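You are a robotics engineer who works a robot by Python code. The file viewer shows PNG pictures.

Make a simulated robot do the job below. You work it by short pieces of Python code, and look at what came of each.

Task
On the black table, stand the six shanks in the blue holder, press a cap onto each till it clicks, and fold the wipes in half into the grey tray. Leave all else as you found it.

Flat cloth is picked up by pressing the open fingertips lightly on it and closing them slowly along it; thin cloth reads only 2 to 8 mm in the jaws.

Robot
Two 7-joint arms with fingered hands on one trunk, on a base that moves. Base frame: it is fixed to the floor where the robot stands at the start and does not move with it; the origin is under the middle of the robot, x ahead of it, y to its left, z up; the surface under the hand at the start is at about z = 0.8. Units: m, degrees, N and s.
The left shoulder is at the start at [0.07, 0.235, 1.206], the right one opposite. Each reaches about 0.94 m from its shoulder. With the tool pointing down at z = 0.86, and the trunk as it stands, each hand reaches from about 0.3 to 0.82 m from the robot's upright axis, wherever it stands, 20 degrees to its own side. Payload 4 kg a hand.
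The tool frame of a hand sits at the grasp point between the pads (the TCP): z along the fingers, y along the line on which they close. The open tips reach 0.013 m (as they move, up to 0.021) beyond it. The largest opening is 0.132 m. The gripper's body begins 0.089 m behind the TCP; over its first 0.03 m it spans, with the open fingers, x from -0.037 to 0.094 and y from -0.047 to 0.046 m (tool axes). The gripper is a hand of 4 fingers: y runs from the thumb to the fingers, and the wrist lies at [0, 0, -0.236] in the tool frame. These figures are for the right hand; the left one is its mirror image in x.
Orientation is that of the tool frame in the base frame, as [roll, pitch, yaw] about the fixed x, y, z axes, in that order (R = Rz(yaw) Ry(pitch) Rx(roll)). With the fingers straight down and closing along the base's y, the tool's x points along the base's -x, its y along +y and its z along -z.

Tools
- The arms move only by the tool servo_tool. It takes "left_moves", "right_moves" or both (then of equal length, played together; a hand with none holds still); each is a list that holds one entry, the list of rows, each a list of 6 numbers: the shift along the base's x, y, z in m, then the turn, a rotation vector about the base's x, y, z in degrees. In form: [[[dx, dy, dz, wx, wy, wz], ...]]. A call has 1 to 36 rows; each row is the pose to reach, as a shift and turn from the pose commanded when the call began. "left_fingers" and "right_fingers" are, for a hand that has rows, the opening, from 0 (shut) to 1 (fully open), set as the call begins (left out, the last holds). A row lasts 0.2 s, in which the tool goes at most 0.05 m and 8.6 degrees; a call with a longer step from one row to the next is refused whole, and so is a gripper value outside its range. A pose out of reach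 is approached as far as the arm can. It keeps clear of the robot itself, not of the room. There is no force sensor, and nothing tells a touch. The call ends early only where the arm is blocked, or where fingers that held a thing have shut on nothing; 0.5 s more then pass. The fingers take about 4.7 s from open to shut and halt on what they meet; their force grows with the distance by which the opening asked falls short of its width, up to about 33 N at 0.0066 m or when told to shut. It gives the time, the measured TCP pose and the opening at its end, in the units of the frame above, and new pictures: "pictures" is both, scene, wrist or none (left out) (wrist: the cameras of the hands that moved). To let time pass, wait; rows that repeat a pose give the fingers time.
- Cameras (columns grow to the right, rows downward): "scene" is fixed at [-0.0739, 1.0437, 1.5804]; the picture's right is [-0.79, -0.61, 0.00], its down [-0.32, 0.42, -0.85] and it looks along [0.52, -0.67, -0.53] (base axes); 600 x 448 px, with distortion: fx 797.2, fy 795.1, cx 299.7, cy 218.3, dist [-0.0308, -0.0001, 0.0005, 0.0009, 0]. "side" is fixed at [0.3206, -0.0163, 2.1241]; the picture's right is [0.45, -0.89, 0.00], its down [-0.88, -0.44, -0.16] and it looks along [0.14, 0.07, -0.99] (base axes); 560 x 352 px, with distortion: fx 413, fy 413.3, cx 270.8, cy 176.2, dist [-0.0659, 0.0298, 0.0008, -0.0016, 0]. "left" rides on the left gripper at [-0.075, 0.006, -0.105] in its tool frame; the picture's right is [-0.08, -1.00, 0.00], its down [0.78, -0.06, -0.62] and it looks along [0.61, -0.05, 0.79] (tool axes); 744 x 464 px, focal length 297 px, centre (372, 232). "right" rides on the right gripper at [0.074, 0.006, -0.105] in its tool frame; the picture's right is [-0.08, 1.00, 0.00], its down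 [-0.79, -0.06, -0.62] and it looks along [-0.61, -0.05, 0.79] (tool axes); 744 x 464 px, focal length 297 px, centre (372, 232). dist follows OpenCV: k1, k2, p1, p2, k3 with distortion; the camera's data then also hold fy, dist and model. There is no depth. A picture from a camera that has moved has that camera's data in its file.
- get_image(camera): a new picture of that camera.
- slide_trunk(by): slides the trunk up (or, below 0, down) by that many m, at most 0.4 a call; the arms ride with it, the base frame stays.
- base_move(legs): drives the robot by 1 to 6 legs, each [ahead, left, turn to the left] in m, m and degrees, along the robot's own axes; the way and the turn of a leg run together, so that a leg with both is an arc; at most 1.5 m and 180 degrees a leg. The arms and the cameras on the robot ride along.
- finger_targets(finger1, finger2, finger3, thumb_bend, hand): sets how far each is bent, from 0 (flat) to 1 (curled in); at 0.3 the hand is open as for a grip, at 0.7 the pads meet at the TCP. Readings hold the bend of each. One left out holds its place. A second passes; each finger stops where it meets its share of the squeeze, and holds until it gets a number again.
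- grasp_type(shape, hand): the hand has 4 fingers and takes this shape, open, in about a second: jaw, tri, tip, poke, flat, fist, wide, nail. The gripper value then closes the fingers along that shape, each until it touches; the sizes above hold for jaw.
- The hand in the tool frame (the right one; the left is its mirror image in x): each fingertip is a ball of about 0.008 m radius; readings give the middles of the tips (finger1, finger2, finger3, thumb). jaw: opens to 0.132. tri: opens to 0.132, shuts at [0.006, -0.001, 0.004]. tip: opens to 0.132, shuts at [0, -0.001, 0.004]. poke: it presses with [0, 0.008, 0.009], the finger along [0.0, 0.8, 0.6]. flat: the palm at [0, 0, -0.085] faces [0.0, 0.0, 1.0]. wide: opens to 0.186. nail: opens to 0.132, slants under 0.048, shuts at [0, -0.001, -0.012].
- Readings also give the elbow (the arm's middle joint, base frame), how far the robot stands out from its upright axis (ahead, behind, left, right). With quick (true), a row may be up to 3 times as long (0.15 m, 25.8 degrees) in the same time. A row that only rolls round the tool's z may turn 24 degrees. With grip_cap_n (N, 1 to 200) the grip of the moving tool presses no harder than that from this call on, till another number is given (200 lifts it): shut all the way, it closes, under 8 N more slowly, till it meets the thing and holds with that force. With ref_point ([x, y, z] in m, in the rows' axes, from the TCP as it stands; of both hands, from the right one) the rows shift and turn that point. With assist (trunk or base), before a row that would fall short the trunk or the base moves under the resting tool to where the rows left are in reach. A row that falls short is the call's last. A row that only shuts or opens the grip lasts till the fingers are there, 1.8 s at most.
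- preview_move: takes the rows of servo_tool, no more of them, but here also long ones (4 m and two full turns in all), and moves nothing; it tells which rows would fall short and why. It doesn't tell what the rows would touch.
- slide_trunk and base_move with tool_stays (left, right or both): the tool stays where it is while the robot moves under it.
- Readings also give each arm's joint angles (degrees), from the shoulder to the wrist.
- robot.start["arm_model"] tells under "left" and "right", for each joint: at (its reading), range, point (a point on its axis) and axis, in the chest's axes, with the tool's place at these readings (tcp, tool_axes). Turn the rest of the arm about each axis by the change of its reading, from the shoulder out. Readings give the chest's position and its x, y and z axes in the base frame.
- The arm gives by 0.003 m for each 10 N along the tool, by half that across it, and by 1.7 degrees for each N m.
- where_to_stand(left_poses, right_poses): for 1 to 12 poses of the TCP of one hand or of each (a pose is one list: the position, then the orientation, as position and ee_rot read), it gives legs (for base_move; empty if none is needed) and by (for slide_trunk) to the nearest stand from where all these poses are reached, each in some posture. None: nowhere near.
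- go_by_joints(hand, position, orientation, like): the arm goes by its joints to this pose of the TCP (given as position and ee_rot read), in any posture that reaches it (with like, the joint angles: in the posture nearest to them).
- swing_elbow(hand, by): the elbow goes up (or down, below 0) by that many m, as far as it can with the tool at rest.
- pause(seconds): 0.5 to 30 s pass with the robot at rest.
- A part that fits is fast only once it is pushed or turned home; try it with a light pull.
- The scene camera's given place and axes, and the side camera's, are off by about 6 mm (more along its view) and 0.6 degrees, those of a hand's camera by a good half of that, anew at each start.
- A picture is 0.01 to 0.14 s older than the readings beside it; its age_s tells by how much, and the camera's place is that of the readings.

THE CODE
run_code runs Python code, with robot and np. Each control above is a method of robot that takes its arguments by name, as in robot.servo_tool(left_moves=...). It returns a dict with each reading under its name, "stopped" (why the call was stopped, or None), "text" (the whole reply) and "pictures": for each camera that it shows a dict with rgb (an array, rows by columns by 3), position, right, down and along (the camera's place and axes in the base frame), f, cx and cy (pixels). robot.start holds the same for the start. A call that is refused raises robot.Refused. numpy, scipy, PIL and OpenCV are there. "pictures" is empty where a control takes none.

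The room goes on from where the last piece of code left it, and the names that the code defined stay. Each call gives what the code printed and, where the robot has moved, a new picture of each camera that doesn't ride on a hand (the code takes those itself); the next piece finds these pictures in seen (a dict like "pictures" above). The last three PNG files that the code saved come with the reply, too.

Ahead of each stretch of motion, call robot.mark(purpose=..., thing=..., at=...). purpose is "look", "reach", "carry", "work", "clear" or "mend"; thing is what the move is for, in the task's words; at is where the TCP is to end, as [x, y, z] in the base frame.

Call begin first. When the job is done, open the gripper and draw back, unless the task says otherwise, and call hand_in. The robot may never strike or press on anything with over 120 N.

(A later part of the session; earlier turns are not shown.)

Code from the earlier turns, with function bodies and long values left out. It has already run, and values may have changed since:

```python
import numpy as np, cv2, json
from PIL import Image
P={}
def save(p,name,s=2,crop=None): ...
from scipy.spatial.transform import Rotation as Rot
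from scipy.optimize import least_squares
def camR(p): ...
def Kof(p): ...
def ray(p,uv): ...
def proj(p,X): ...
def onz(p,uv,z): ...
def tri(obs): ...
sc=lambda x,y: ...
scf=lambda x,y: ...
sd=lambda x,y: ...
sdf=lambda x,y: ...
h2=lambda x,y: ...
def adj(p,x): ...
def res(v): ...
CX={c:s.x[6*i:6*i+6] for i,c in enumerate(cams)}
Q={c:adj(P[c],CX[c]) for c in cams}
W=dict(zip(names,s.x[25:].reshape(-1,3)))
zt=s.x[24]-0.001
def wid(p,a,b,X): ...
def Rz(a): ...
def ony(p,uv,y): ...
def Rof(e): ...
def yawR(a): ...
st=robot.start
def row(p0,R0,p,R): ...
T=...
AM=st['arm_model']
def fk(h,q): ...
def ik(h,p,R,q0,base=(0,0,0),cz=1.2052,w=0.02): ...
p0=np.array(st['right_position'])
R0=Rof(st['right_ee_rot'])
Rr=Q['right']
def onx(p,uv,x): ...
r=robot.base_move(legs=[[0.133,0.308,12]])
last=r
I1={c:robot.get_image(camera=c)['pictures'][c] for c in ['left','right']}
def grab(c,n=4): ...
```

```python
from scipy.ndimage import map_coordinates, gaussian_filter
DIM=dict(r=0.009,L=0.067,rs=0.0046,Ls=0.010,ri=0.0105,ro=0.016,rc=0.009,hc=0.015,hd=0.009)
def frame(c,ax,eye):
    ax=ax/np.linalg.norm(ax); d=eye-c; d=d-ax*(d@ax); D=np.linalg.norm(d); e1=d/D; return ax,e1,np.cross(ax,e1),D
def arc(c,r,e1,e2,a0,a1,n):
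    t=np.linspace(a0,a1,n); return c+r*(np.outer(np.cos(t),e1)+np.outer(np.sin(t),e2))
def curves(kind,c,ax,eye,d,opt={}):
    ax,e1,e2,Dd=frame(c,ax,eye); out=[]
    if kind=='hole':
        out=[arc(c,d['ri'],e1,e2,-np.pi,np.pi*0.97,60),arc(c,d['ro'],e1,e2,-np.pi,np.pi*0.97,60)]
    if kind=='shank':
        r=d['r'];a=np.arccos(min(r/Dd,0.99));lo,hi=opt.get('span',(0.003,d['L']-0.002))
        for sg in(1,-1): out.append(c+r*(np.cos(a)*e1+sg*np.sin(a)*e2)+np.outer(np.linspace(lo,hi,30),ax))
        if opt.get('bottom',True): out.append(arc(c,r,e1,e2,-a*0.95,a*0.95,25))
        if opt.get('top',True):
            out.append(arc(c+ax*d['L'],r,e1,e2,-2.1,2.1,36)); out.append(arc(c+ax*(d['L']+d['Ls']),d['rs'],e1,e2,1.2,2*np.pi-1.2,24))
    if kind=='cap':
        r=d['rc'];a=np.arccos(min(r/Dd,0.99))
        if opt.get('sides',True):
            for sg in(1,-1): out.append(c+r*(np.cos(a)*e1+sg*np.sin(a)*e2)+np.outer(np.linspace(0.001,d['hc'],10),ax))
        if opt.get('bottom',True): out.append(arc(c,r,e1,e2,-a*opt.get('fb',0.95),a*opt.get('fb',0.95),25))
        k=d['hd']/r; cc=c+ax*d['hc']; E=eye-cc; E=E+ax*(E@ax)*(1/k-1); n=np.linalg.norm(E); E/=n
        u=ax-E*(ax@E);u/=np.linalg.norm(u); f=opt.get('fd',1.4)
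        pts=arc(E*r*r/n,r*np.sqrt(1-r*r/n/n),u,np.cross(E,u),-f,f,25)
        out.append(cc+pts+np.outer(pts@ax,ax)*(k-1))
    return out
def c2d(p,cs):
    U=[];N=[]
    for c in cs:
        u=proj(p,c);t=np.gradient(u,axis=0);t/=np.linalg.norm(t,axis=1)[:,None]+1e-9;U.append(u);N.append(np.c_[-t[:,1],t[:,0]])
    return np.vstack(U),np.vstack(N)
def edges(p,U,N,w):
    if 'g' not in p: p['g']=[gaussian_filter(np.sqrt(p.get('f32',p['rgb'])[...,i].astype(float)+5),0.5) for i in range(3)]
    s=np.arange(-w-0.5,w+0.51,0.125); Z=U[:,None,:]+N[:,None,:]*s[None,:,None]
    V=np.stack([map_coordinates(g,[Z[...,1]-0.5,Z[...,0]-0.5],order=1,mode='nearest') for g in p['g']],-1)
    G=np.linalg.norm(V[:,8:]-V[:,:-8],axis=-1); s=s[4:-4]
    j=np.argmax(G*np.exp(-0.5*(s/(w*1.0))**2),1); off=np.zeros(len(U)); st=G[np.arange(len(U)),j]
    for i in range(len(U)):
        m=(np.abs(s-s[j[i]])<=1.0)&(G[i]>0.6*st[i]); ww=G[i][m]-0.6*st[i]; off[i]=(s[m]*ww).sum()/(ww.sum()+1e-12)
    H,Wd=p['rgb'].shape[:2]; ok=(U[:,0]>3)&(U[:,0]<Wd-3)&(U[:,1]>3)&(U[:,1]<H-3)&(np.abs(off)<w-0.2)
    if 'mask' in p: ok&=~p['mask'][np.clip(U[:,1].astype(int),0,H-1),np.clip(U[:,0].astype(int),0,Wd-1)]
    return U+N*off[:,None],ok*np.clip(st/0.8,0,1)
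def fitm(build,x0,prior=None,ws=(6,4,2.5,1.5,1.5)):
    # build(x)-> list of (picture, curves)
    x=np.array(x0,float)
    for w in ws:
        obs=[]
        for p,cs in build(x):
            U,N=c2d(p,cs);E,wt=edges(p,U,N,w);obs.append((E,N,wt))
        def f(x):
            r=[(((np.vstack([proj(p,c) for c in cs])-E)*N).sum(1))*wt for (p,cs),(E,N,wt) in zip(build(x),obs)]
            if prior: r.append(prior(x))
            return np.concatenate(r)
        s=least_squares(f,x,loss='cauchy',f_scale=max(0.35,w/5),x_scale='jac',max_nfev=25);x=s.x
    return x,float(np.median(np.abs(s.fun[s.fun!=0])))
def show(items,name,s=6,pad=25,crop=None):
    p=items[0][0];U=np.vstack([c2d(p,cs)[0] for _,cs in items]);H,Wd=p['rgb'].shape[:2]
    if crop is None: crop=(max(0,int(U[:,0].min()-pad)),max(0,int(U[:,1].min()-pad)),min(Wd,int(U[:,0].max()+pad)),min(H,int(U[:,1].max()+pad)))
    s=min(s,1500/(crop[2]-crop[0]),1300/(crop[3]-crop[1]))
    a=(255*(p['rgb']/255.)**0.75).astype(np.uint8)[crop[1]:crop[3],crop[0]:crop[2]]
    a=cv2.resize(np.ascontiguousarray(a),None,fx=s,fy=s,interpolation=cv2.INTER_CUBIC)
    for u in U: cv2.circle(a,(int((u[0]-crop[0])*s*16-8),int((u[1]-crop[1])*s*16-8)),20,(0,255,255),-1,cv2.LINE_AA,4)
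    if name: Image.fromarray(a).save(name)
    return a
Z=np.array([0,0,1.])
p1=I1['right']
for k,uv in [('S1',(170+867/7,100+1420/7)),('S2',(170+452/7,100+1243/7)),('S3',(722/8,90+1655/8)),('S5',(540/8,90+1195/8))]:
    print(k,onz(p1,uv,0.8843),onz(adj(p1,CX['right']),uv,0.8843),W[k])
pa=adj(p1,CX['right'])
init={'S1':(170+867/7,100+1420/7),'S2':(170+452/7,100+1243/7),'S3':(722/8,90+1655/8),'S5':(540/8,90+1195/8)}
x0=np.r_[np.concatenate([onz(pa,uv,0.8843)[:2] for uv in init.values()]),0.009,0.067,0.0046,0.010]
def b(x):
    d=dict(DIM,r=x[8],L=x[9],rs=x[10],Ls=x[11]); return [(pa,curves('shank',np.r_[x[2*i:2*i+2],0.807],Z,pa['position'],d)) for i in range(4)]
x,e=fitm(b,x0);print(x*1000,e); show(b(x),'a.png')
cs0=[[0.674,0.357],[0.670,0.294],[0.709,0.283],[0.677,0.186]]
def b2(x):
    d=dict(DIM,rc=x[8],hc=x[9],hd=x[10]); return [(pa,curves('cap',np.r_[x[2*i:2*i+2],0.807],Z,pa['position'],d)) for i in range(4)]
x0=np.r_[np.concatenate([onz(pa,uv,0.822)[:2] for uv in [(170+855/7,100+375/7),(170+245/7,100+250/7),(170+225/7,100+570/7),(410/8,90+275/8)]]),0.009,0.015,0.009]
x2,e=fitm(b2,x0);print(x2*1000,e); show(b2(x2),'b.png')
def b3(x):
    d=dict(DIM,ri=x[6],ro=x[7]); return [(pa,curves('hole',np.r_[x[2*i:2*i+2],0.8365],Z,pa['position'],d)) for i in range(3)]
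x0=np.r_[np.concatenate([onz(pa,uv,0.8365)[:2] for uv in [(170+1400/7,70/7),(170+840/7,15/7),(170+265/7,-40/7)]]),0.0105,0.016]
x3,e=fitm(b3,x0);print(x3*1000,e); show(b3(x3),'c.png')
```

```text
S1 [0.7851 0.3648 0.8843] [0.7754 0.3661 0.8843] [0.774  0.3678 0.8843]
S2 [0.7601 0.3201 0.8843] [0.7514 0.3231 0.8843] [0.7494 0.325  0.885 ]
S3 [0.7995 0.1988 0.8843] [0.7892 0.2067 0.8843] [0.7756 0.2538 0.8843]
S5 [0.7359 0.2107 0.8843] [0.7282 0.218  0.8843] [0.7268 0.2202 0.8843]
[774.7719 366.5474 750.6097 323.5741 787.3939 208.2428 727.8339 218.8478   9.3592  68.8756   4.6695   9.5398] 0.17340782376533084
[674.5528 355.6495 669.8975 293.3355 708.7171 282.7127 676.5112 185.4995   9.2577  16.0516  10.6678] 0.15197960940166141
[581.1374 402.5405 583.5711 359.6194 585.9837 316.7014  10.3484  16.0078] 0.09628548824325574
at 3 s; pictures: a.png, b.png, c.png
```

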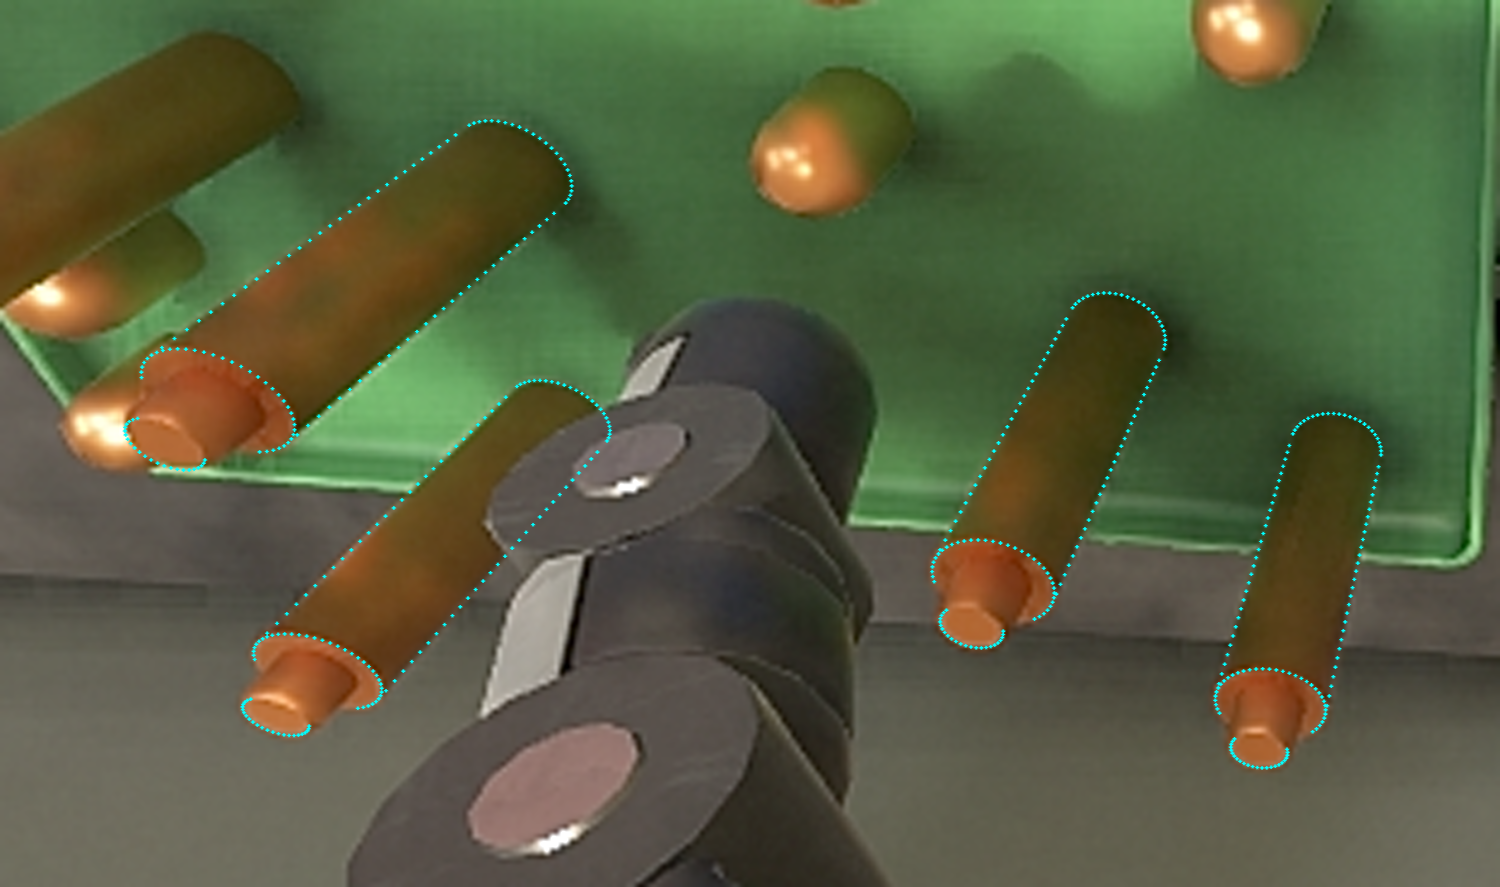

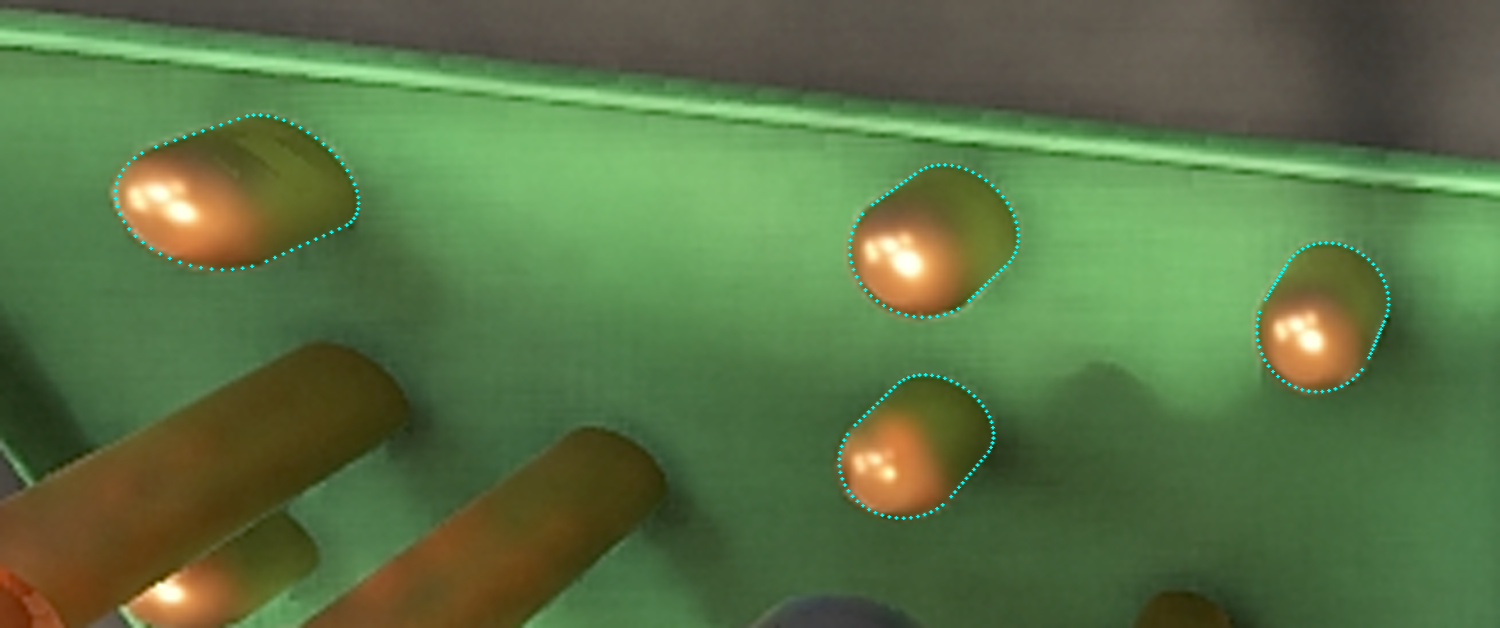

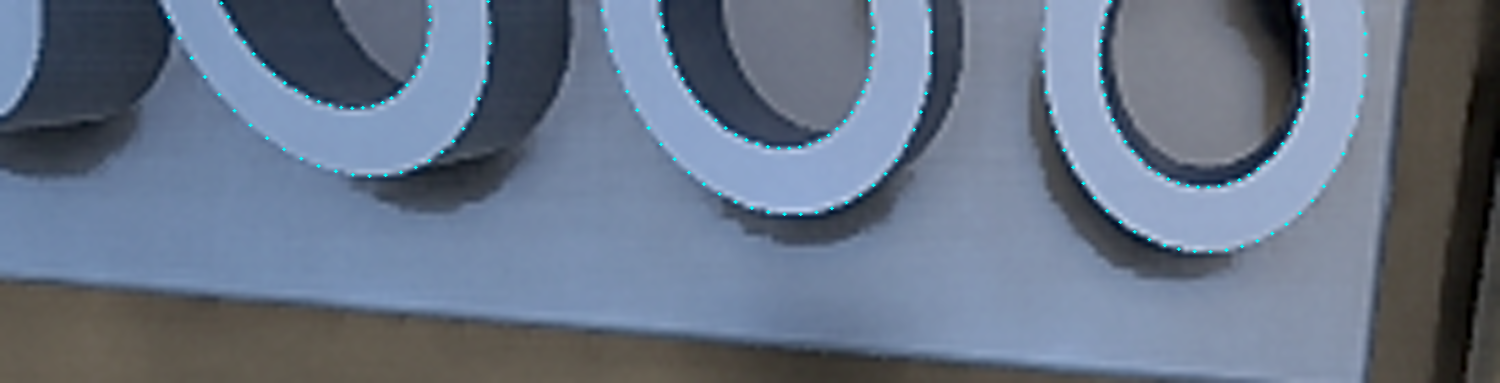

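```python
DIM.update(r=0.0093,L=0.0688,rs=0.0047,Ls=0.0095,ri=0.01035,ro=0.016,rc=0.0093,hc=0.016,hd=0.0106)
def pose(r,h='right'): return np.array(r[h+'_position']),Rof(r[h+'_ee_rot'])
def sph(c,r,eye,a0=-np.pi,a1=np.pi,n=40,up=None):
    E=eye-c;nn=np.linalg.norm(E);E/=nn;u=up-E*(up@E);u/=np.linalg.norm(u)
    return arc(c+E*r*r/nn,r*np.sqrt(1-r*r/nn/nn),u,np.cross(E,u),a0,a1,n)
tp,tR=pose(last)
tips=tp+tR.apply(last['right_fingertips'])
print('cam in tool',tR.inv().apply(p1['position']-tp),tR.inv().apply(pa['position']-tp))
for nm,q in [('a.png',p1),('b.png',pa)]:
    A=show([(q,[sph(t,0.008,q['position'],up=-Z) for t in tips[:3]])],None,crop=(490,115,640,290),s=5)
    B=show([(q,[sph(t,0.008,q['position'],up=-Z) for t in tips[3:]])],None,crop=(110,150,260,325),s=5)
    Image.fromarray(np.hstack([B,A])).save(nm)
```

```text
cam in tool [ 0.0745  0.0063 -0.1038] [ 0.0762  0.0062 -0.0979]
at 3 s; pictures: a.png, b.png
```

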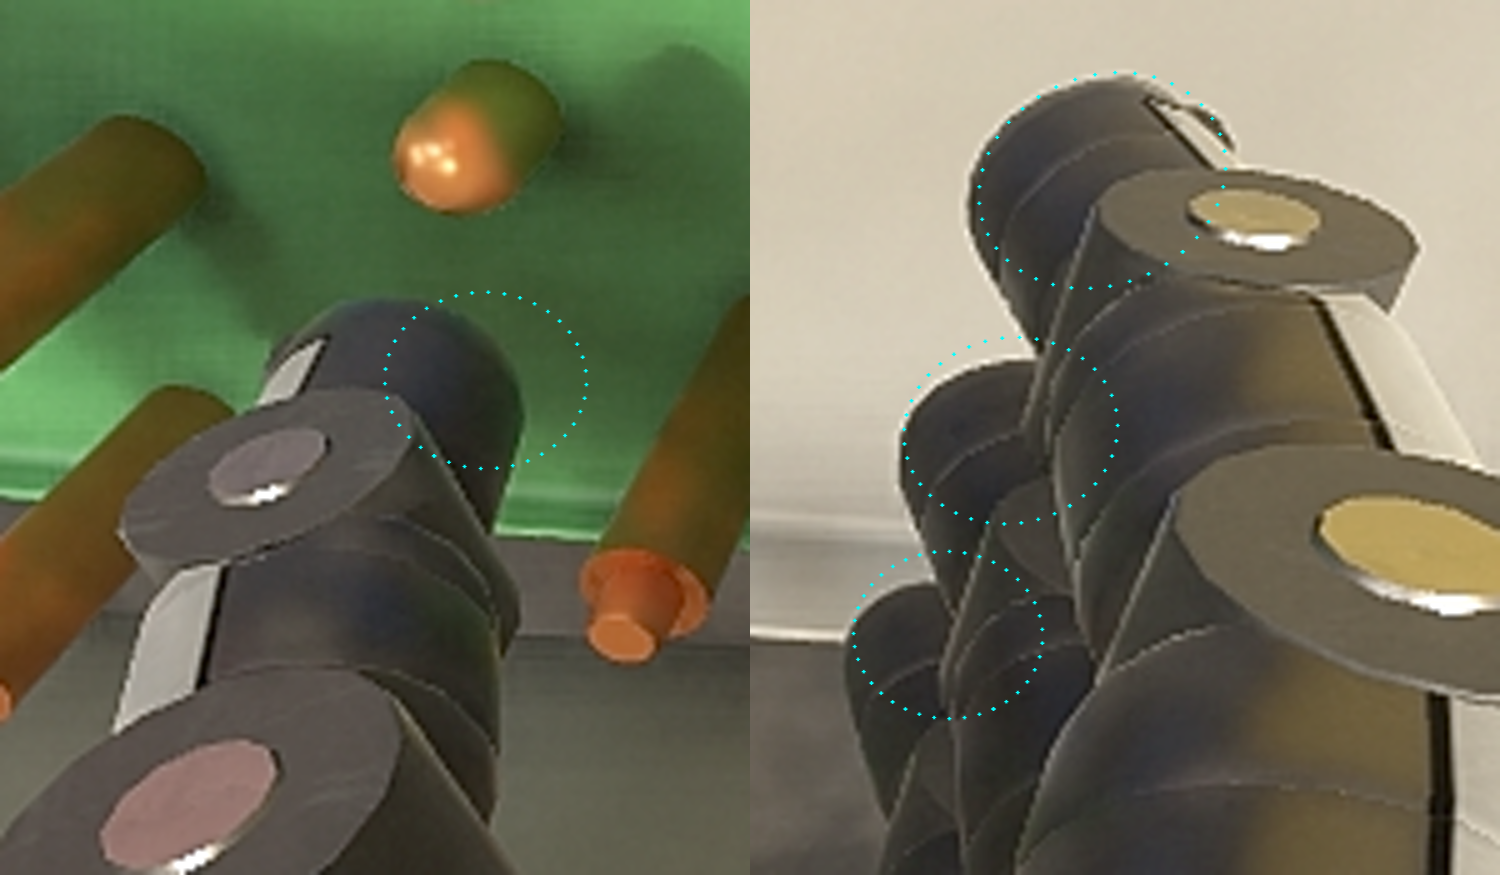

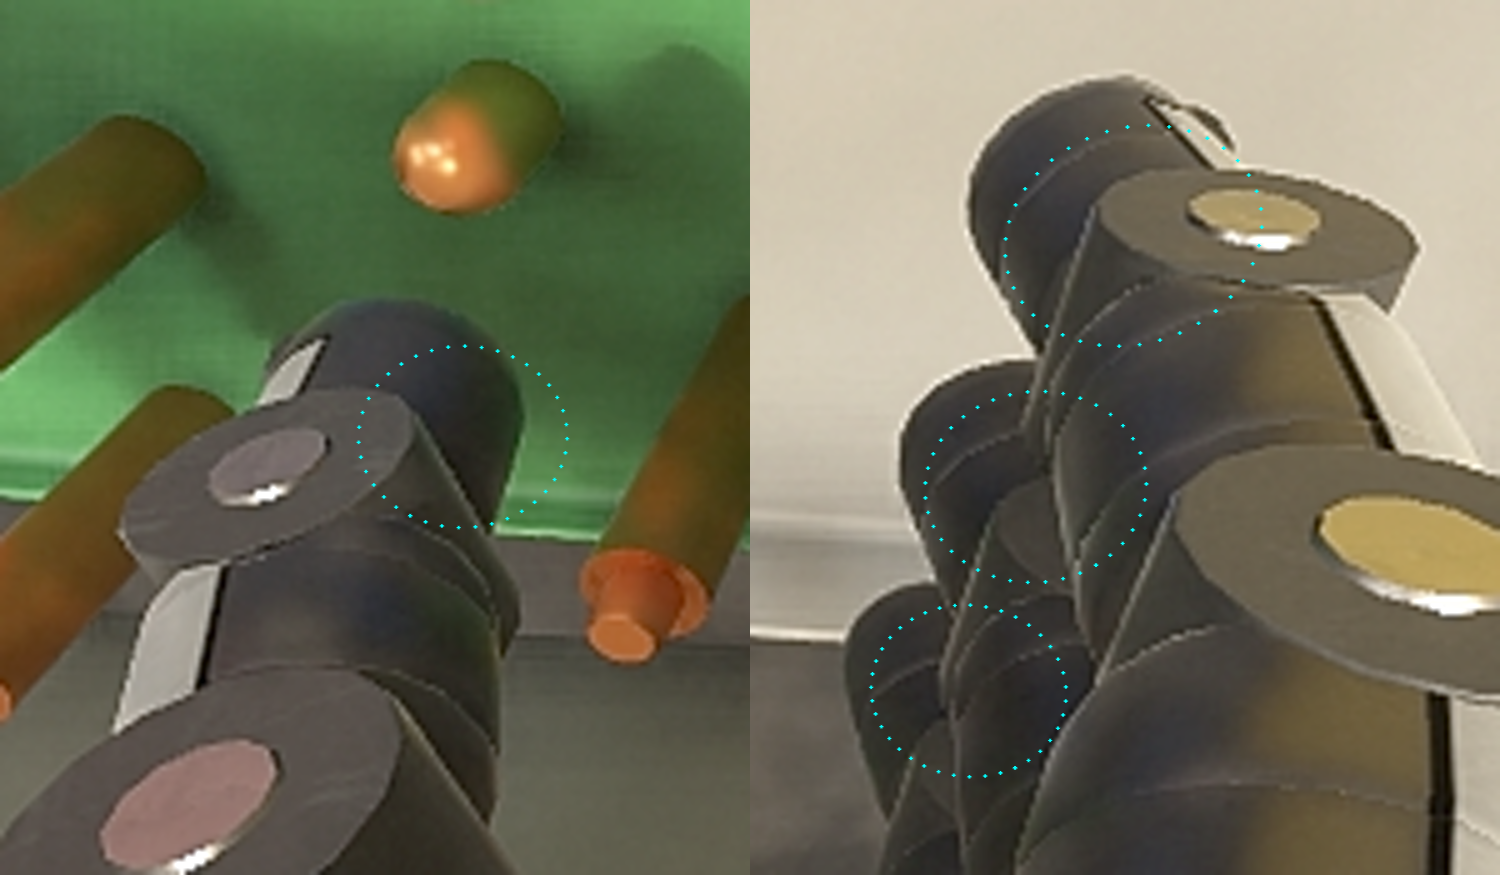

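```python
def tipcurves(q,tips,rf,rt):
    e=q['position']
    return [sph(tips[0],rf,e,0.0,1.7,20,up=-Z),sph(tips[1],rf,e,0.1,1.7,20,up=-Z),sph(tips[2],rf,e,0.3,1.7,20,up=-Z),sph(tips[3],rt,e,-1.6,0.5,25,up=-Z)]
def bt(x):
    q=adj(p1,np.r_[x[:3],0,0,0]); q['g']=pa['g']; return [(q,tipcurves(q,tips,x[3],x[4]))]
# init from hand-picked centres
cen=[(490+(1095-750)/5,115+185/5),(490+(1010-750)/5,115+455/5),(490+(945-750)/5,115+675/5),(110+395/5,150+405/5)]
s_=least_squares(lambda x:(proj(adj(p1,np.r_[x,0,0,0]),tips)-cen).ravel(),np.zeros(3));print(s_.x,s_.fun)
print(proj(p1,tipcurves(p1,tips,.008,.008)[0][[0,-1]]),proj(p1,tips[0]))
xt,e=fitm(bt,np.r_[s_.x,0.008,0.0095]);print(xt*1000,e)
q=bt(xt)[0][0]
A=show(bt(xt),None,crop=(490,115,640,290),s=5);B=show(bt(xt),None,crop=(110,150,260,325),s=5)
Image.fromarray(np.hstack([B,A])).save('a.png')
```

```text
[ 0.0042 -0.0026  0.0072] [ 1.4653  1.1793 -0.7443 -0.3153 -0.754  -1.8916 -0.2503  0.7129]
[[543.0779 138.0746]
 [544.2985 169.2256]] [[559.5461 151.493 ]]
[ 2.9157 -3.5388 10.4192 10.4983 10.2822] 0.28271079399383453
at 3 s; pictures: a.png
```

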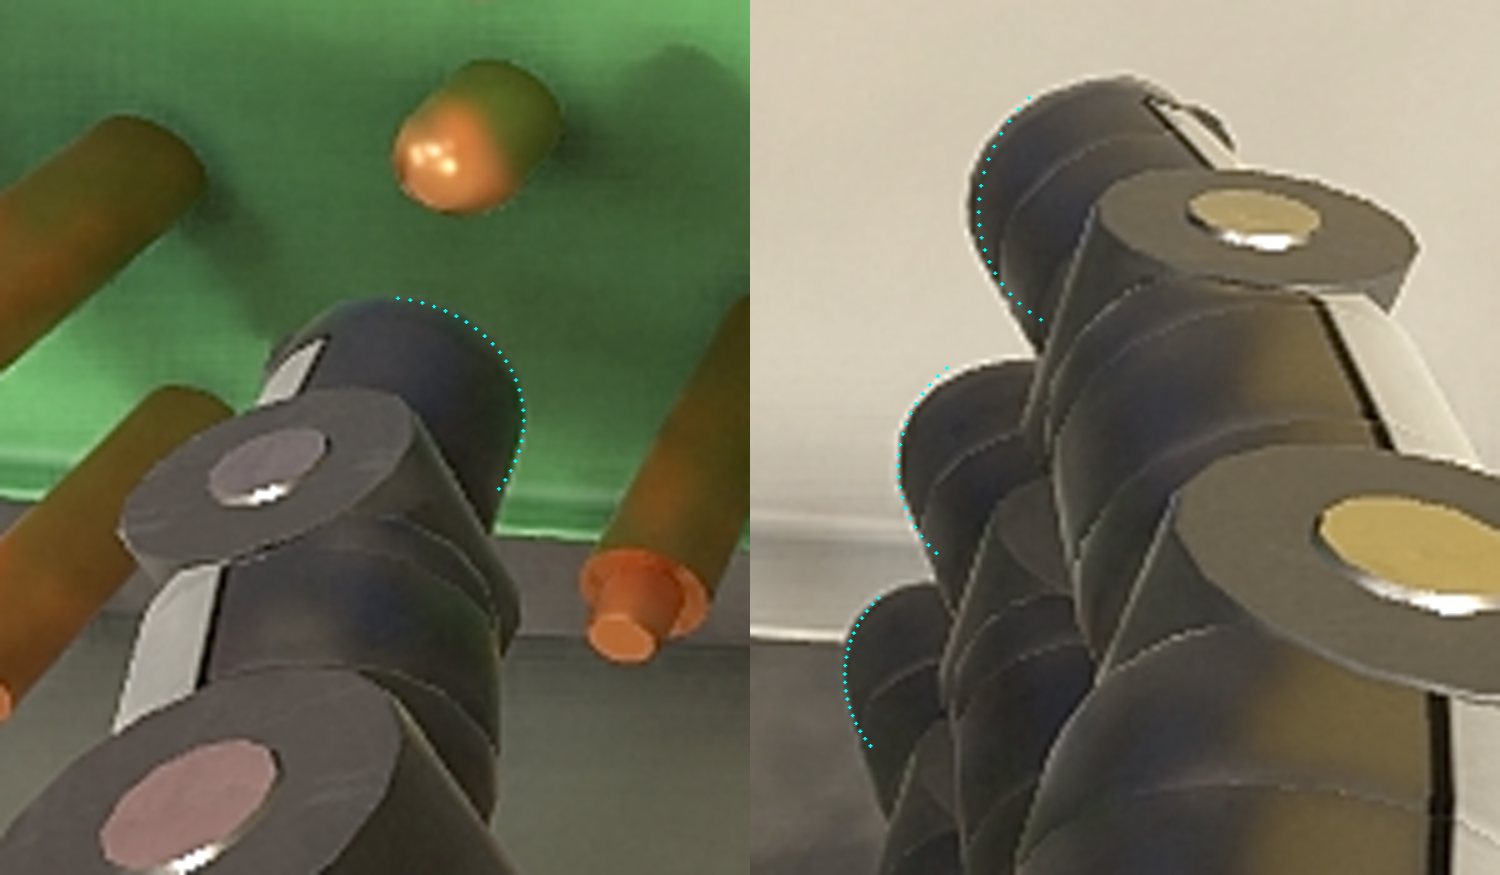

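```python
from scipy.interpolate import PchipInterpolator
from scipy.spatial.transform import Slerp
cmd={}
def sync(r):
    for h in('left','right'): cmd[h]=pose(r,h)
def path(h,wps,R=None,blend=0.03,rspan=(0,1)):
    p0,R0=cmd[h]; pts=[p0]+[np.array(w,float) for w in wps]
    poly=[pts[0]]
    for i in range(1,len(pts)-1):
        a,b,c=pts[i-1],pts[i],pts[i+1]; la,lc=np.linalg.norm(b-a),np.linalg.norm(c-b)
        bl=blend[i-1] if np.ndim(blend) else blend
        A=b+(a-b)/la*min(bl,la*(1 if i==1 else .5)); C=b+(c-b)/lc*min(bl,lc*(1 if i==len(pts)-2 else .5))
        poly+=[(1-t)**2*A+2*t*(1-t)*b+t*t*C for t in np.linspace(0,1,12)]
    poly=np.array(poly+[pts[-1]]); s=np.r_[0,np.cumsum(np.linalg.norm(np.diff(poly,axis=0),axis=1)+1e-9)]
    w=np.zeros(3) if R is None else (R*R0.inv()).as_rotvec()
    def f(u):
        p=np.array([np.interp(u*s[-1],s,poly[:,k]) for k in range(3)]); ur=np.clip((u-rspan[0])/(rspan[1]-rspan[0]),0,1)
        return np.r_[p-p0,np.degrees(w*ur)]
    return f,s[-1],np.degrees(np.linalg.norm(w))/(rspan[1]-rspan[0])
def prof(n,a=0.3):
    t=np.linspace(0,1,401); v=np.minimum(1,np.minimum(t,1-t)/a); v=np.sin(v*np.pi/2); c=np.r_[0,np.cumsum((v[1:]+v[:-1])/2)]
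    return np.interp(np.arange(1,n+1)/n,t,c/c[-1])
def send(rows,fing={},**kw):
    global last
    a={h+'_moves':[[list(map(float,x)) for x in rr]] for h,rr in rows.items()}
    a.update({h+'_fingers':float(v) for h,v in fing.items() if v is not None})
    r=robot.servo_tool(**a,**kw); last=r
    for h,rr in rows.items():
        p,R=cmd[h]; x=np.array(rr[-1],float); cmd[h]=(p+x[:3],Rot.from_rotvec(np.radians(x[3:]))*R)
        mp,mR=pose(r,h)
        print(h,'t',r['clock'],'pos',mp,'err mm',((mp-cmd[h][0])*1000).round(1),'rot',np.degrees((mR*cmd[h][1].inv()).as_rotvec()).round(1),'w',r[h+'_gripper_width'])
    if r['stopped']: print('STOPPED',r['stopped']); sync(r)
    return r
def plan(spec,v=0.04,n=None,nmin=2,a=0.3):
    F={h:path(h,**s) for h,s in spec.items()}
    if n is None:
        n=nmin
        while n<36 and max(np.diff(np.r_[0,prof(n,a)]).max()*max(L/v,A/8.0) for f,L,A in F.values())>1: n+=1
    return {h:[f(u) for u in prof(n,a)] for h,(f,L,A) in F.items()}
def go(wps,R=None,f=None,h='right',v=0.04,n=None,nmin=2,blend=0.03,rspan=(0,1),**kw):
    return send(plan({h:dict(wps=wps,R=R,blend=blend,rspan=rspan)},v,n,nmin),{h:f},**kw)
SH={'S1':[0.7748,0.3665],'S2':[0.7506,0.3236],'S3':[0.776,0.2528],'S4':[0.7874,0.2082],'S5':[0.7278,0.2188],'S6':[0.714,0.178]}
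RW=yawR(93.2)
last1=last
robot.mark(purpose='reach',thing='shank',at=[0.7506,0.3236,0.864])
last=robot.slide_trunk(by=0.07); sync(last); print(cmd['right'][0])
rows=plan({'right':dict(wps=[[0.735,0.3236,0.95],[0.7506,0.3236,0.915]],R=RW)},n=16)
print(robot.preview_move(right_moves=[[list(x) for x in rows['right']]])['text'])
r=send(rows,{'right':0.32})
print(r['text'])
p2=grab('right');last2=last;save(p2,'a.png')
```

```text
[0.6523 0.4122 1.0088]
every row is in reach
right fingertips at the last pose, as now bent (base frame): [[0.676, 0.295, 0.912], [0.675, 0.318, 0.912], [0.674, 0.341, 0.912], [0.824, 0.326, 0.913]]
right t 8.2 pos [0.7486 0.3228 0.917 ] err mm [-2.  -0.8  2. ] rot [-0.1  0.3  0.1] w 0.0423
clock: 8.2
left_position: [0.5031, 0.7595, 1.0873]
left_ee_rot: [-179.7, -0.3, -167.6]
left_gripper_width: 0.1319
left_shape: jaw
left_bend: [0.3, 0.3, 0.3, 0.3]
left_fingertips: [[-0.023, 0.0741, 0.0047], [-0.0002, 0.0737, 0.0046], [0.0229, 0.0747, 0.0046], [0.0003, -0.0761, 0.0042]]
left_joint angles: [-34.7, 132.9, 35.0, 110.6, -69.1, 29.0, -128.5]
left_elbow: [0.2239, 0.8361, 1.4669]
right_position: [0.7486, 0.3228, 0.917]
right_ee_rot: [179.7, -0.1, -86.7]
right_gripper_width: 0.0423
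right_shape: jaw
right_bend: [0.58, 0.58, 0.58, 0.57]
right_fingertips: [[0.0227, 0.0294, 0.0051], [0.0003, 0.0286, 0.0045], [-0.0229, 0.0289, 0.0045], [0.0004, -0.0307, 0.0031]]
right_joint angles: [102.3, 13.5, -124.6, 69.6, -63.9, 22.0, -23.5]
right_elbow: [0.56, 0.1222, 1.3321]
right joints allow a turn about the tool's z of: [200.0, -160.0]
trunk travel left (down, up): [-0.755, 0.185]
robot x, y, heading: [0.0978, 0.3193, 12.3]
stands out: [0.71, 0.29, 0.56, 0.37]
chest position: [0.1028, 0.3217, 1.2759]
chest axes: [[0.977, 0.213, -0.004], [-0.213, 0.977, -0.0009], [0.0037, 0.0018, 1.0]]
at 8 s; pictures: scene, side, a.png
```

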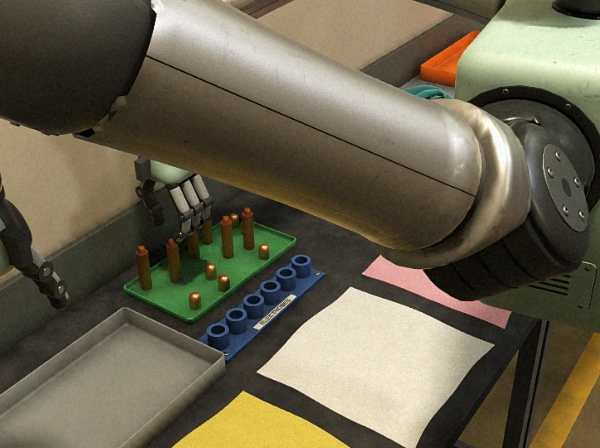

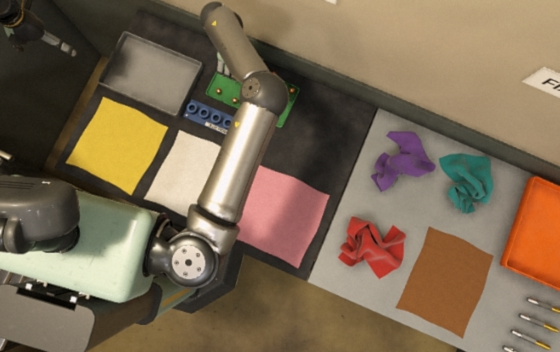

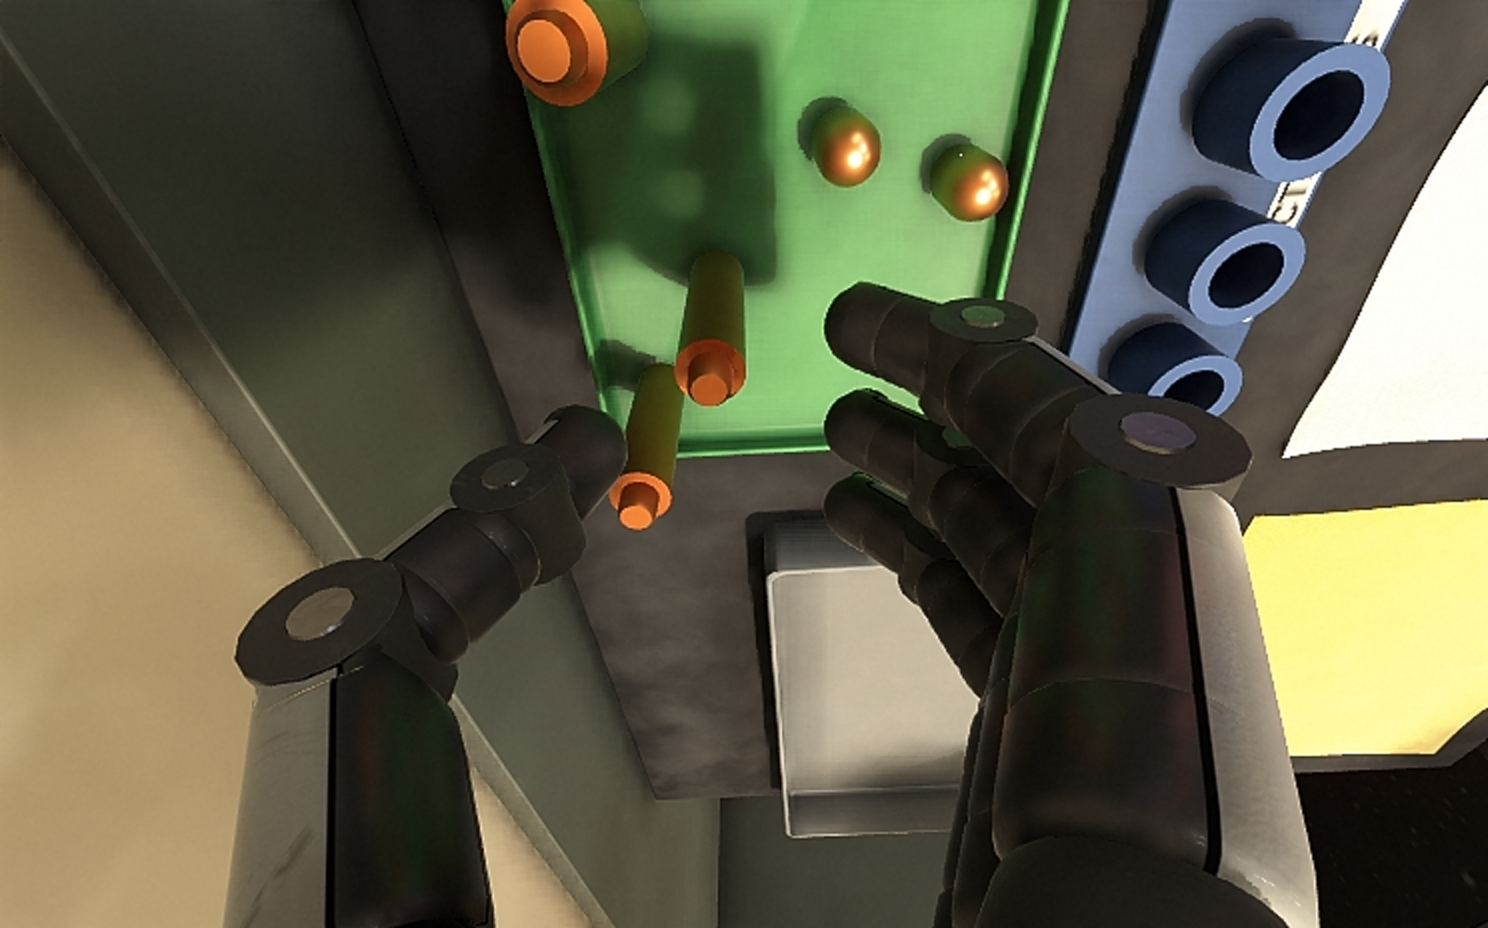

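```python
def A_(p,x):
    if 'g' not in p: edges(p,np.array([[50.,50]]),np.array([[1.,0]]),2)
    return adj(p,x)
tp2,tR2=pose(last2); tips2=tp2+tR2.apply(last2['right_fingertips'])
def tipc(q,tips,rf,rt):
    e=q['position'];up=-camR(q)[0]
    return [sph(tips[i],rf,e,-0.9,0.9,20,up=up) for i in range(3)]+[sph(tips[3],rt,e,-0.9,0.9,25,up=-up-0.6*camR(q)[1])]
cen=[h2(868,324),h2(860,427),h2(857,508),h2(585,443)]
s_=least_squares(lambda x:(proj(adj(p2,np.r_[x,0,0,0]),tips2)-cen).ravel(),np.zeros(3));print(s_.x,s_.fun)
def bt(x):
    q=A_(p2,np.r_[x[:3],0,0,0]); return [(q,tipc(q,tips2,x[3],x[4]))]
xt,e=fitm(bt,np.r_[s_.x,0.008,0.009]);print(xt*1000,e); show(bt(xt),'a.png')
# multi-view
OB={'S1':('shank',SH['S1']),'S2':('shank',SH['S2']),'S3':('shank',SH['S3']),'C2':('cap',[.6699,.2933]),'C3':('cap',[.7087,.2827]),'H2':('hole',[.5836,.3596]),'H3':('hole',[.586,.3167]),'H1':('hole',[.5811,.4025])}
q=A_(p2,CX['right'])
its=[(q,curves(k,np.r_[xy,0.8365 if k=='hole' else 0.807],Z,q['position'],DIM)) for k,xy in OB.values()]
show(its,'b.png')
```

```text
[ 0.0035 -0.0019  0.0038] [ 0.382   0.7401  0.0069 -1.1046  0.0652 -1.1721 -0.4993  1.3483]
[ 3.5847 -2.4574  0.6248  7.123   8.8257] 0.1883033389119632
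at 8 s; pictures: a.png, b.png
```

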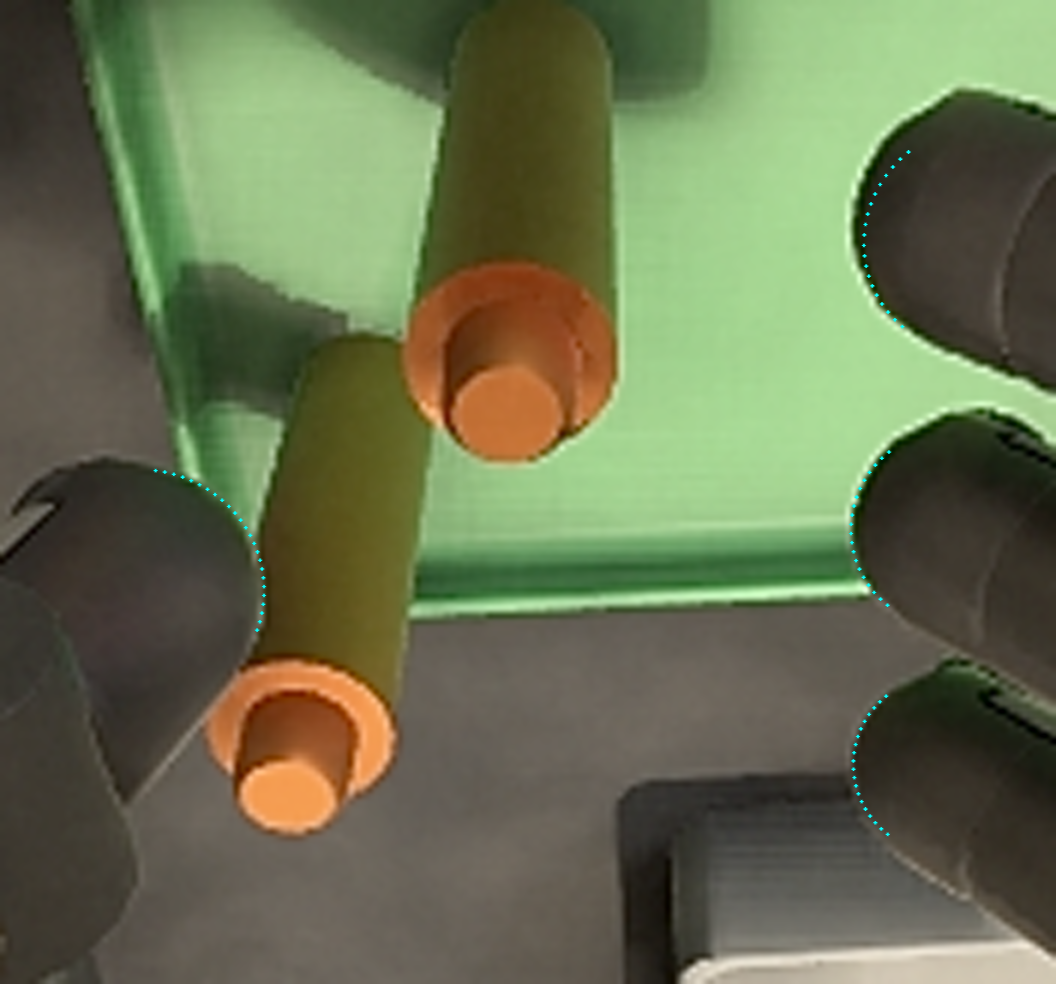

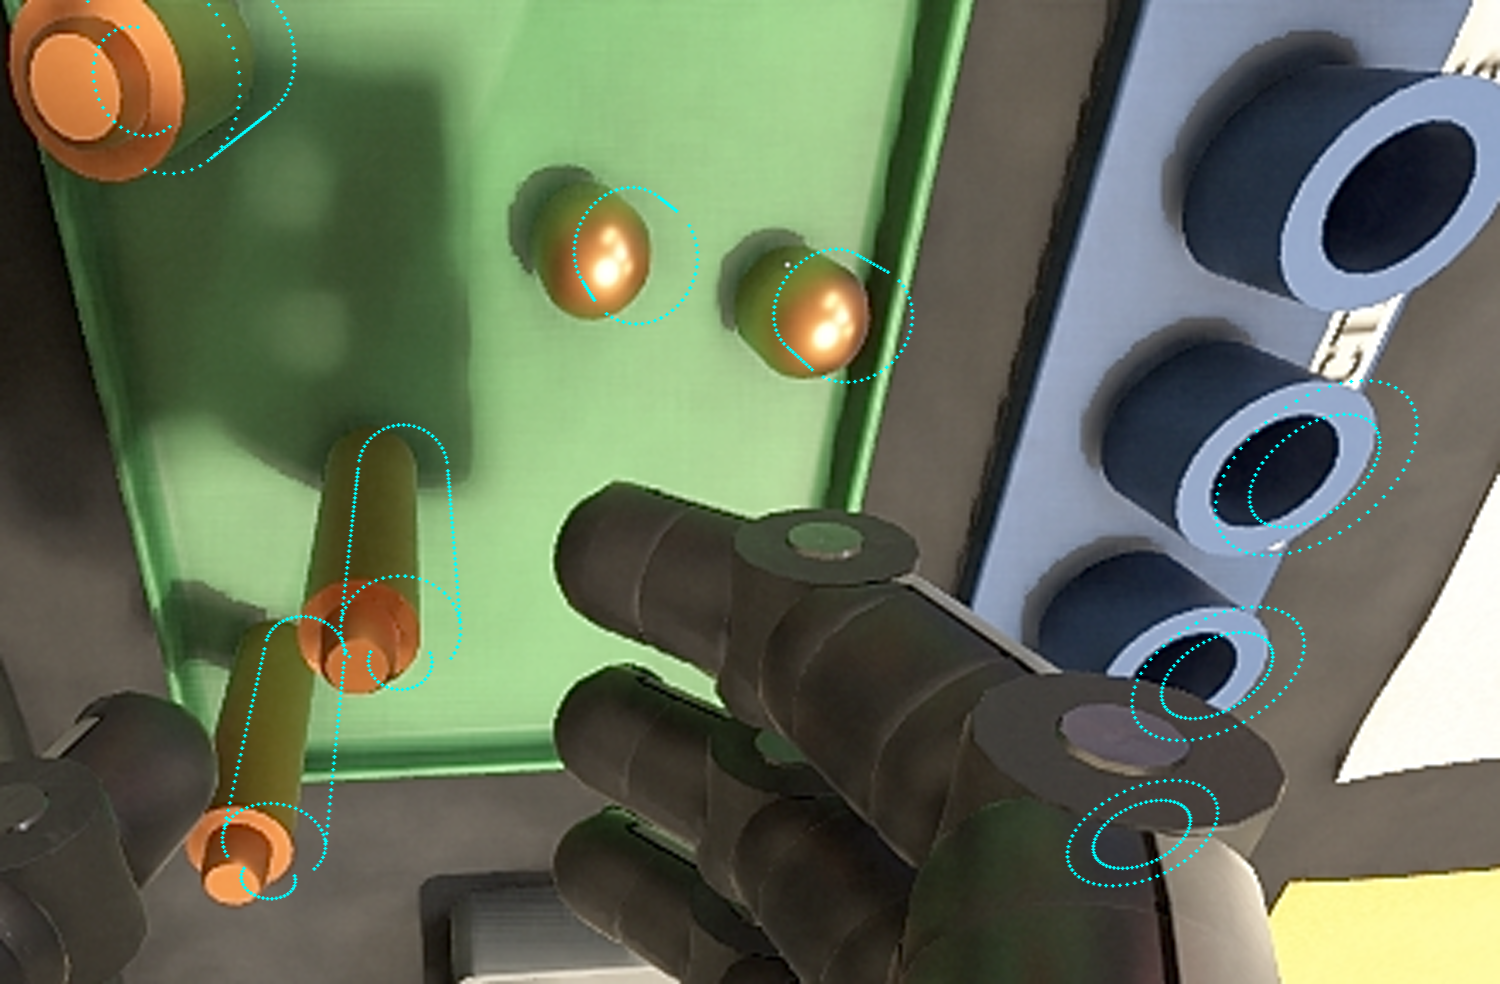

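```python
MX=np.array([0.0035,-0.0022,0.004,0,0,0])
WM={'S1':[0.7748,0.3665],'S2':[0.7506,0.3236],'S3':[0.776,0.2528],'S4':[0.7874,0.2082],'S5':[0.7278,0.2188],'S6':[0.714,0.178],
'C1':[.6746,.3556],'C2':[.6699,.2933],'C3':[.7087,.2827],'C4':[.6765,.1855],'C5':[.7533,.1440],'C6':[.7862,.140],
'H1':[.5811,.4025],'H2':[.5836,.3596],'H3':[.586,.3167],'H4':[.5884,.2738],'H5':[.5908,.2309],'H6':[.5932,.188]}
WM={k:np.r_[v,0.8365 if k[0]=='H' else 0.807] for k,v in WM.items()}
KIND={'S':'shank','C':'cap','H':'hole'}
def ocur(q,ks,wm=None,d=None):
    wm=wm or WM; return [(q,curves(KIND[k[0]],wm[k],Z,q['position'],d or DIM)) for k in ks]
def mkmask(p,polys):
    m=np.zeros(p['rgb'].shape[:2],np.uint8)
    for pl in polys: cv2.fillPoly(m,[np.round(np.array(pl)/2).astype(np.int32)],1)
    p['mask']=m>0
openmask=[[(325,440),(385,415),(435,455),(495,928),(205,928),(205,640),(262,500)],[(1062,300),(1110,255),(1250,310),(1360,470),(1355,928),(945,928),(1015,480)]]
mkmask(p1,openmask); p0r=P['right']; mkmask(p0r,openmask)
mkmask(p2,[[(820,320),(860,278),(1040,300),(1125,388),(1255,440),(1325,928),(930,928),(820,510)]])
views=[(p0r,['H6','H5','C4']),(p1,['S1','S2','S4','S5','S6','C1','C2','C3','C4','H1','H2','H3','H4']),(p2,['S1','S2','S3','C2','C3','H2','H3','H4'])]
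inits=[CX['right'],CX['right'],np.array([0.007,-0.004,0.002,0,0,0])]
VX=[]
for (p,ks),x0 in zip(views,inits):
    x,e=fitm(lambda x:ocur(A_(p,x),ks),x0,prior=lambda x:np.r_[(x[:3]-x0[:3])/0.004,x[3:]/0.3],ws=(8,5,3,2));print(x*[1e3,1e3,1e3,1,1,1],e);VX.append(x)
ks_all=sorted(set(sum([v[1] for v in views],[])))
def unpack(x):
    wm={k:np.r_[x[18+2*i:20+2*i],x[-1] if k[0]=='H' else 0.807] for i,k in enumerate(ks_all)}
    d=dict(DIM,**dict(zip(['r','L','ri','ro','rc','hc','hd'],x[-8:-1]))); return wm,d
def bj(x):
    wm,d=unpack(x); return sum([ocur(A_(p,x[6*i:6*i+6]),ks,wm,d) for i,(p,ks) in enumerate(views)],[])
x0=np.r_[np.concatenate(VX),np.concatenate([WM[k][:2] for k in ks_all]),[DIM[k] for k in ['r','L','ri','ro','rc','hc','hd']],0.8365]
def pr(x): return np.concatenate([np.r_[(x[6*i:6*i+3]-MX[:3])/0.004,x[6*i+3:6*i+6]/0.6] for i in range(3)]+[(x[18:-8]-x0[18:-8])/0.004])
x,e=fitm(bj,x0,prior=pr,ws=(3,2,1.5));print(e,x[:18].reshape(3,6)*[1e3,1e3,1e3,1,1,1]);wm,d=unpack(x);print({k:(v*1000).round(1) for k,v in wm.items()},d)
xj=x
show(ocur(A_(p2,x[12:18]),views[2][1],wm,d),'b.png')
```

```text
[ 0.4064 -5.6759  4.1162  0.0047  0.0817  0.0357] 0.1167310760629432
[-0.1595 -4.8802  3.7366 -0.0811 -0.0463  0.0195] 0.16372917238395265
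[ 5.3314 -5.7386  3.5859  0.0156 -0.3091 -0.2724] 0.2580949724467491
0.1422193217566181 [[ 0.8938 -5.387   4.4523 -0.0437  0.0374  0.0214]
 [ 1.2432 -4.6189  4.5578 -0.201   0.2598  0.1207]
 [ 5.9988 -5.4644  4.1983 -0.     -0.2638 -0.3039]]
{'C1': array([674.7, 355.7, 807. ]), 'C2': array([670.1, 293.1, 807. ]), 'C3': array([709.2, 282.2, 807. ]), 'C4': array([676.6, 184.8, 807. ]), 'H1': array([581.4, 402.9, 836.8]), 'H2': array([583.8, 360.1, 836.8]), 'H3': array([586.1, 317.2, 836.8]), 'H4': array([588.4, 274.3, 836.8]), 'H5': array([590.9, 231.2, 836.8]), 'H6': array([593.3, 188.3, 836.8]), 'S1': array([774.2, 366.8, 807. ]), 'S2': array([750.1, 324. , 807. ]), 'S3': array([775.3, 253.3, 807. ]), 'S4': array([787.5, 208.2, 807. ]), 'S5': array([727.9, 218.8, 807. ]), 'S6': array([716.7, 176.7, 807. ])} {'r': np.float64(0.009393934626372221), 'L': np.float64(0.06894692756060121), 'rs': 0.0047, 'Ls': 0.0095, 'ri': np.float64(0.010279018879926731), 'ro': np.float64(0.015978452739643267), 'rc': np.float64(0.009399069511382908), 'hc': np.float64(0.014593617227857049), 'hd': np.float64(0.012254358196224049)}
at 8 s; pictures: b.png
```

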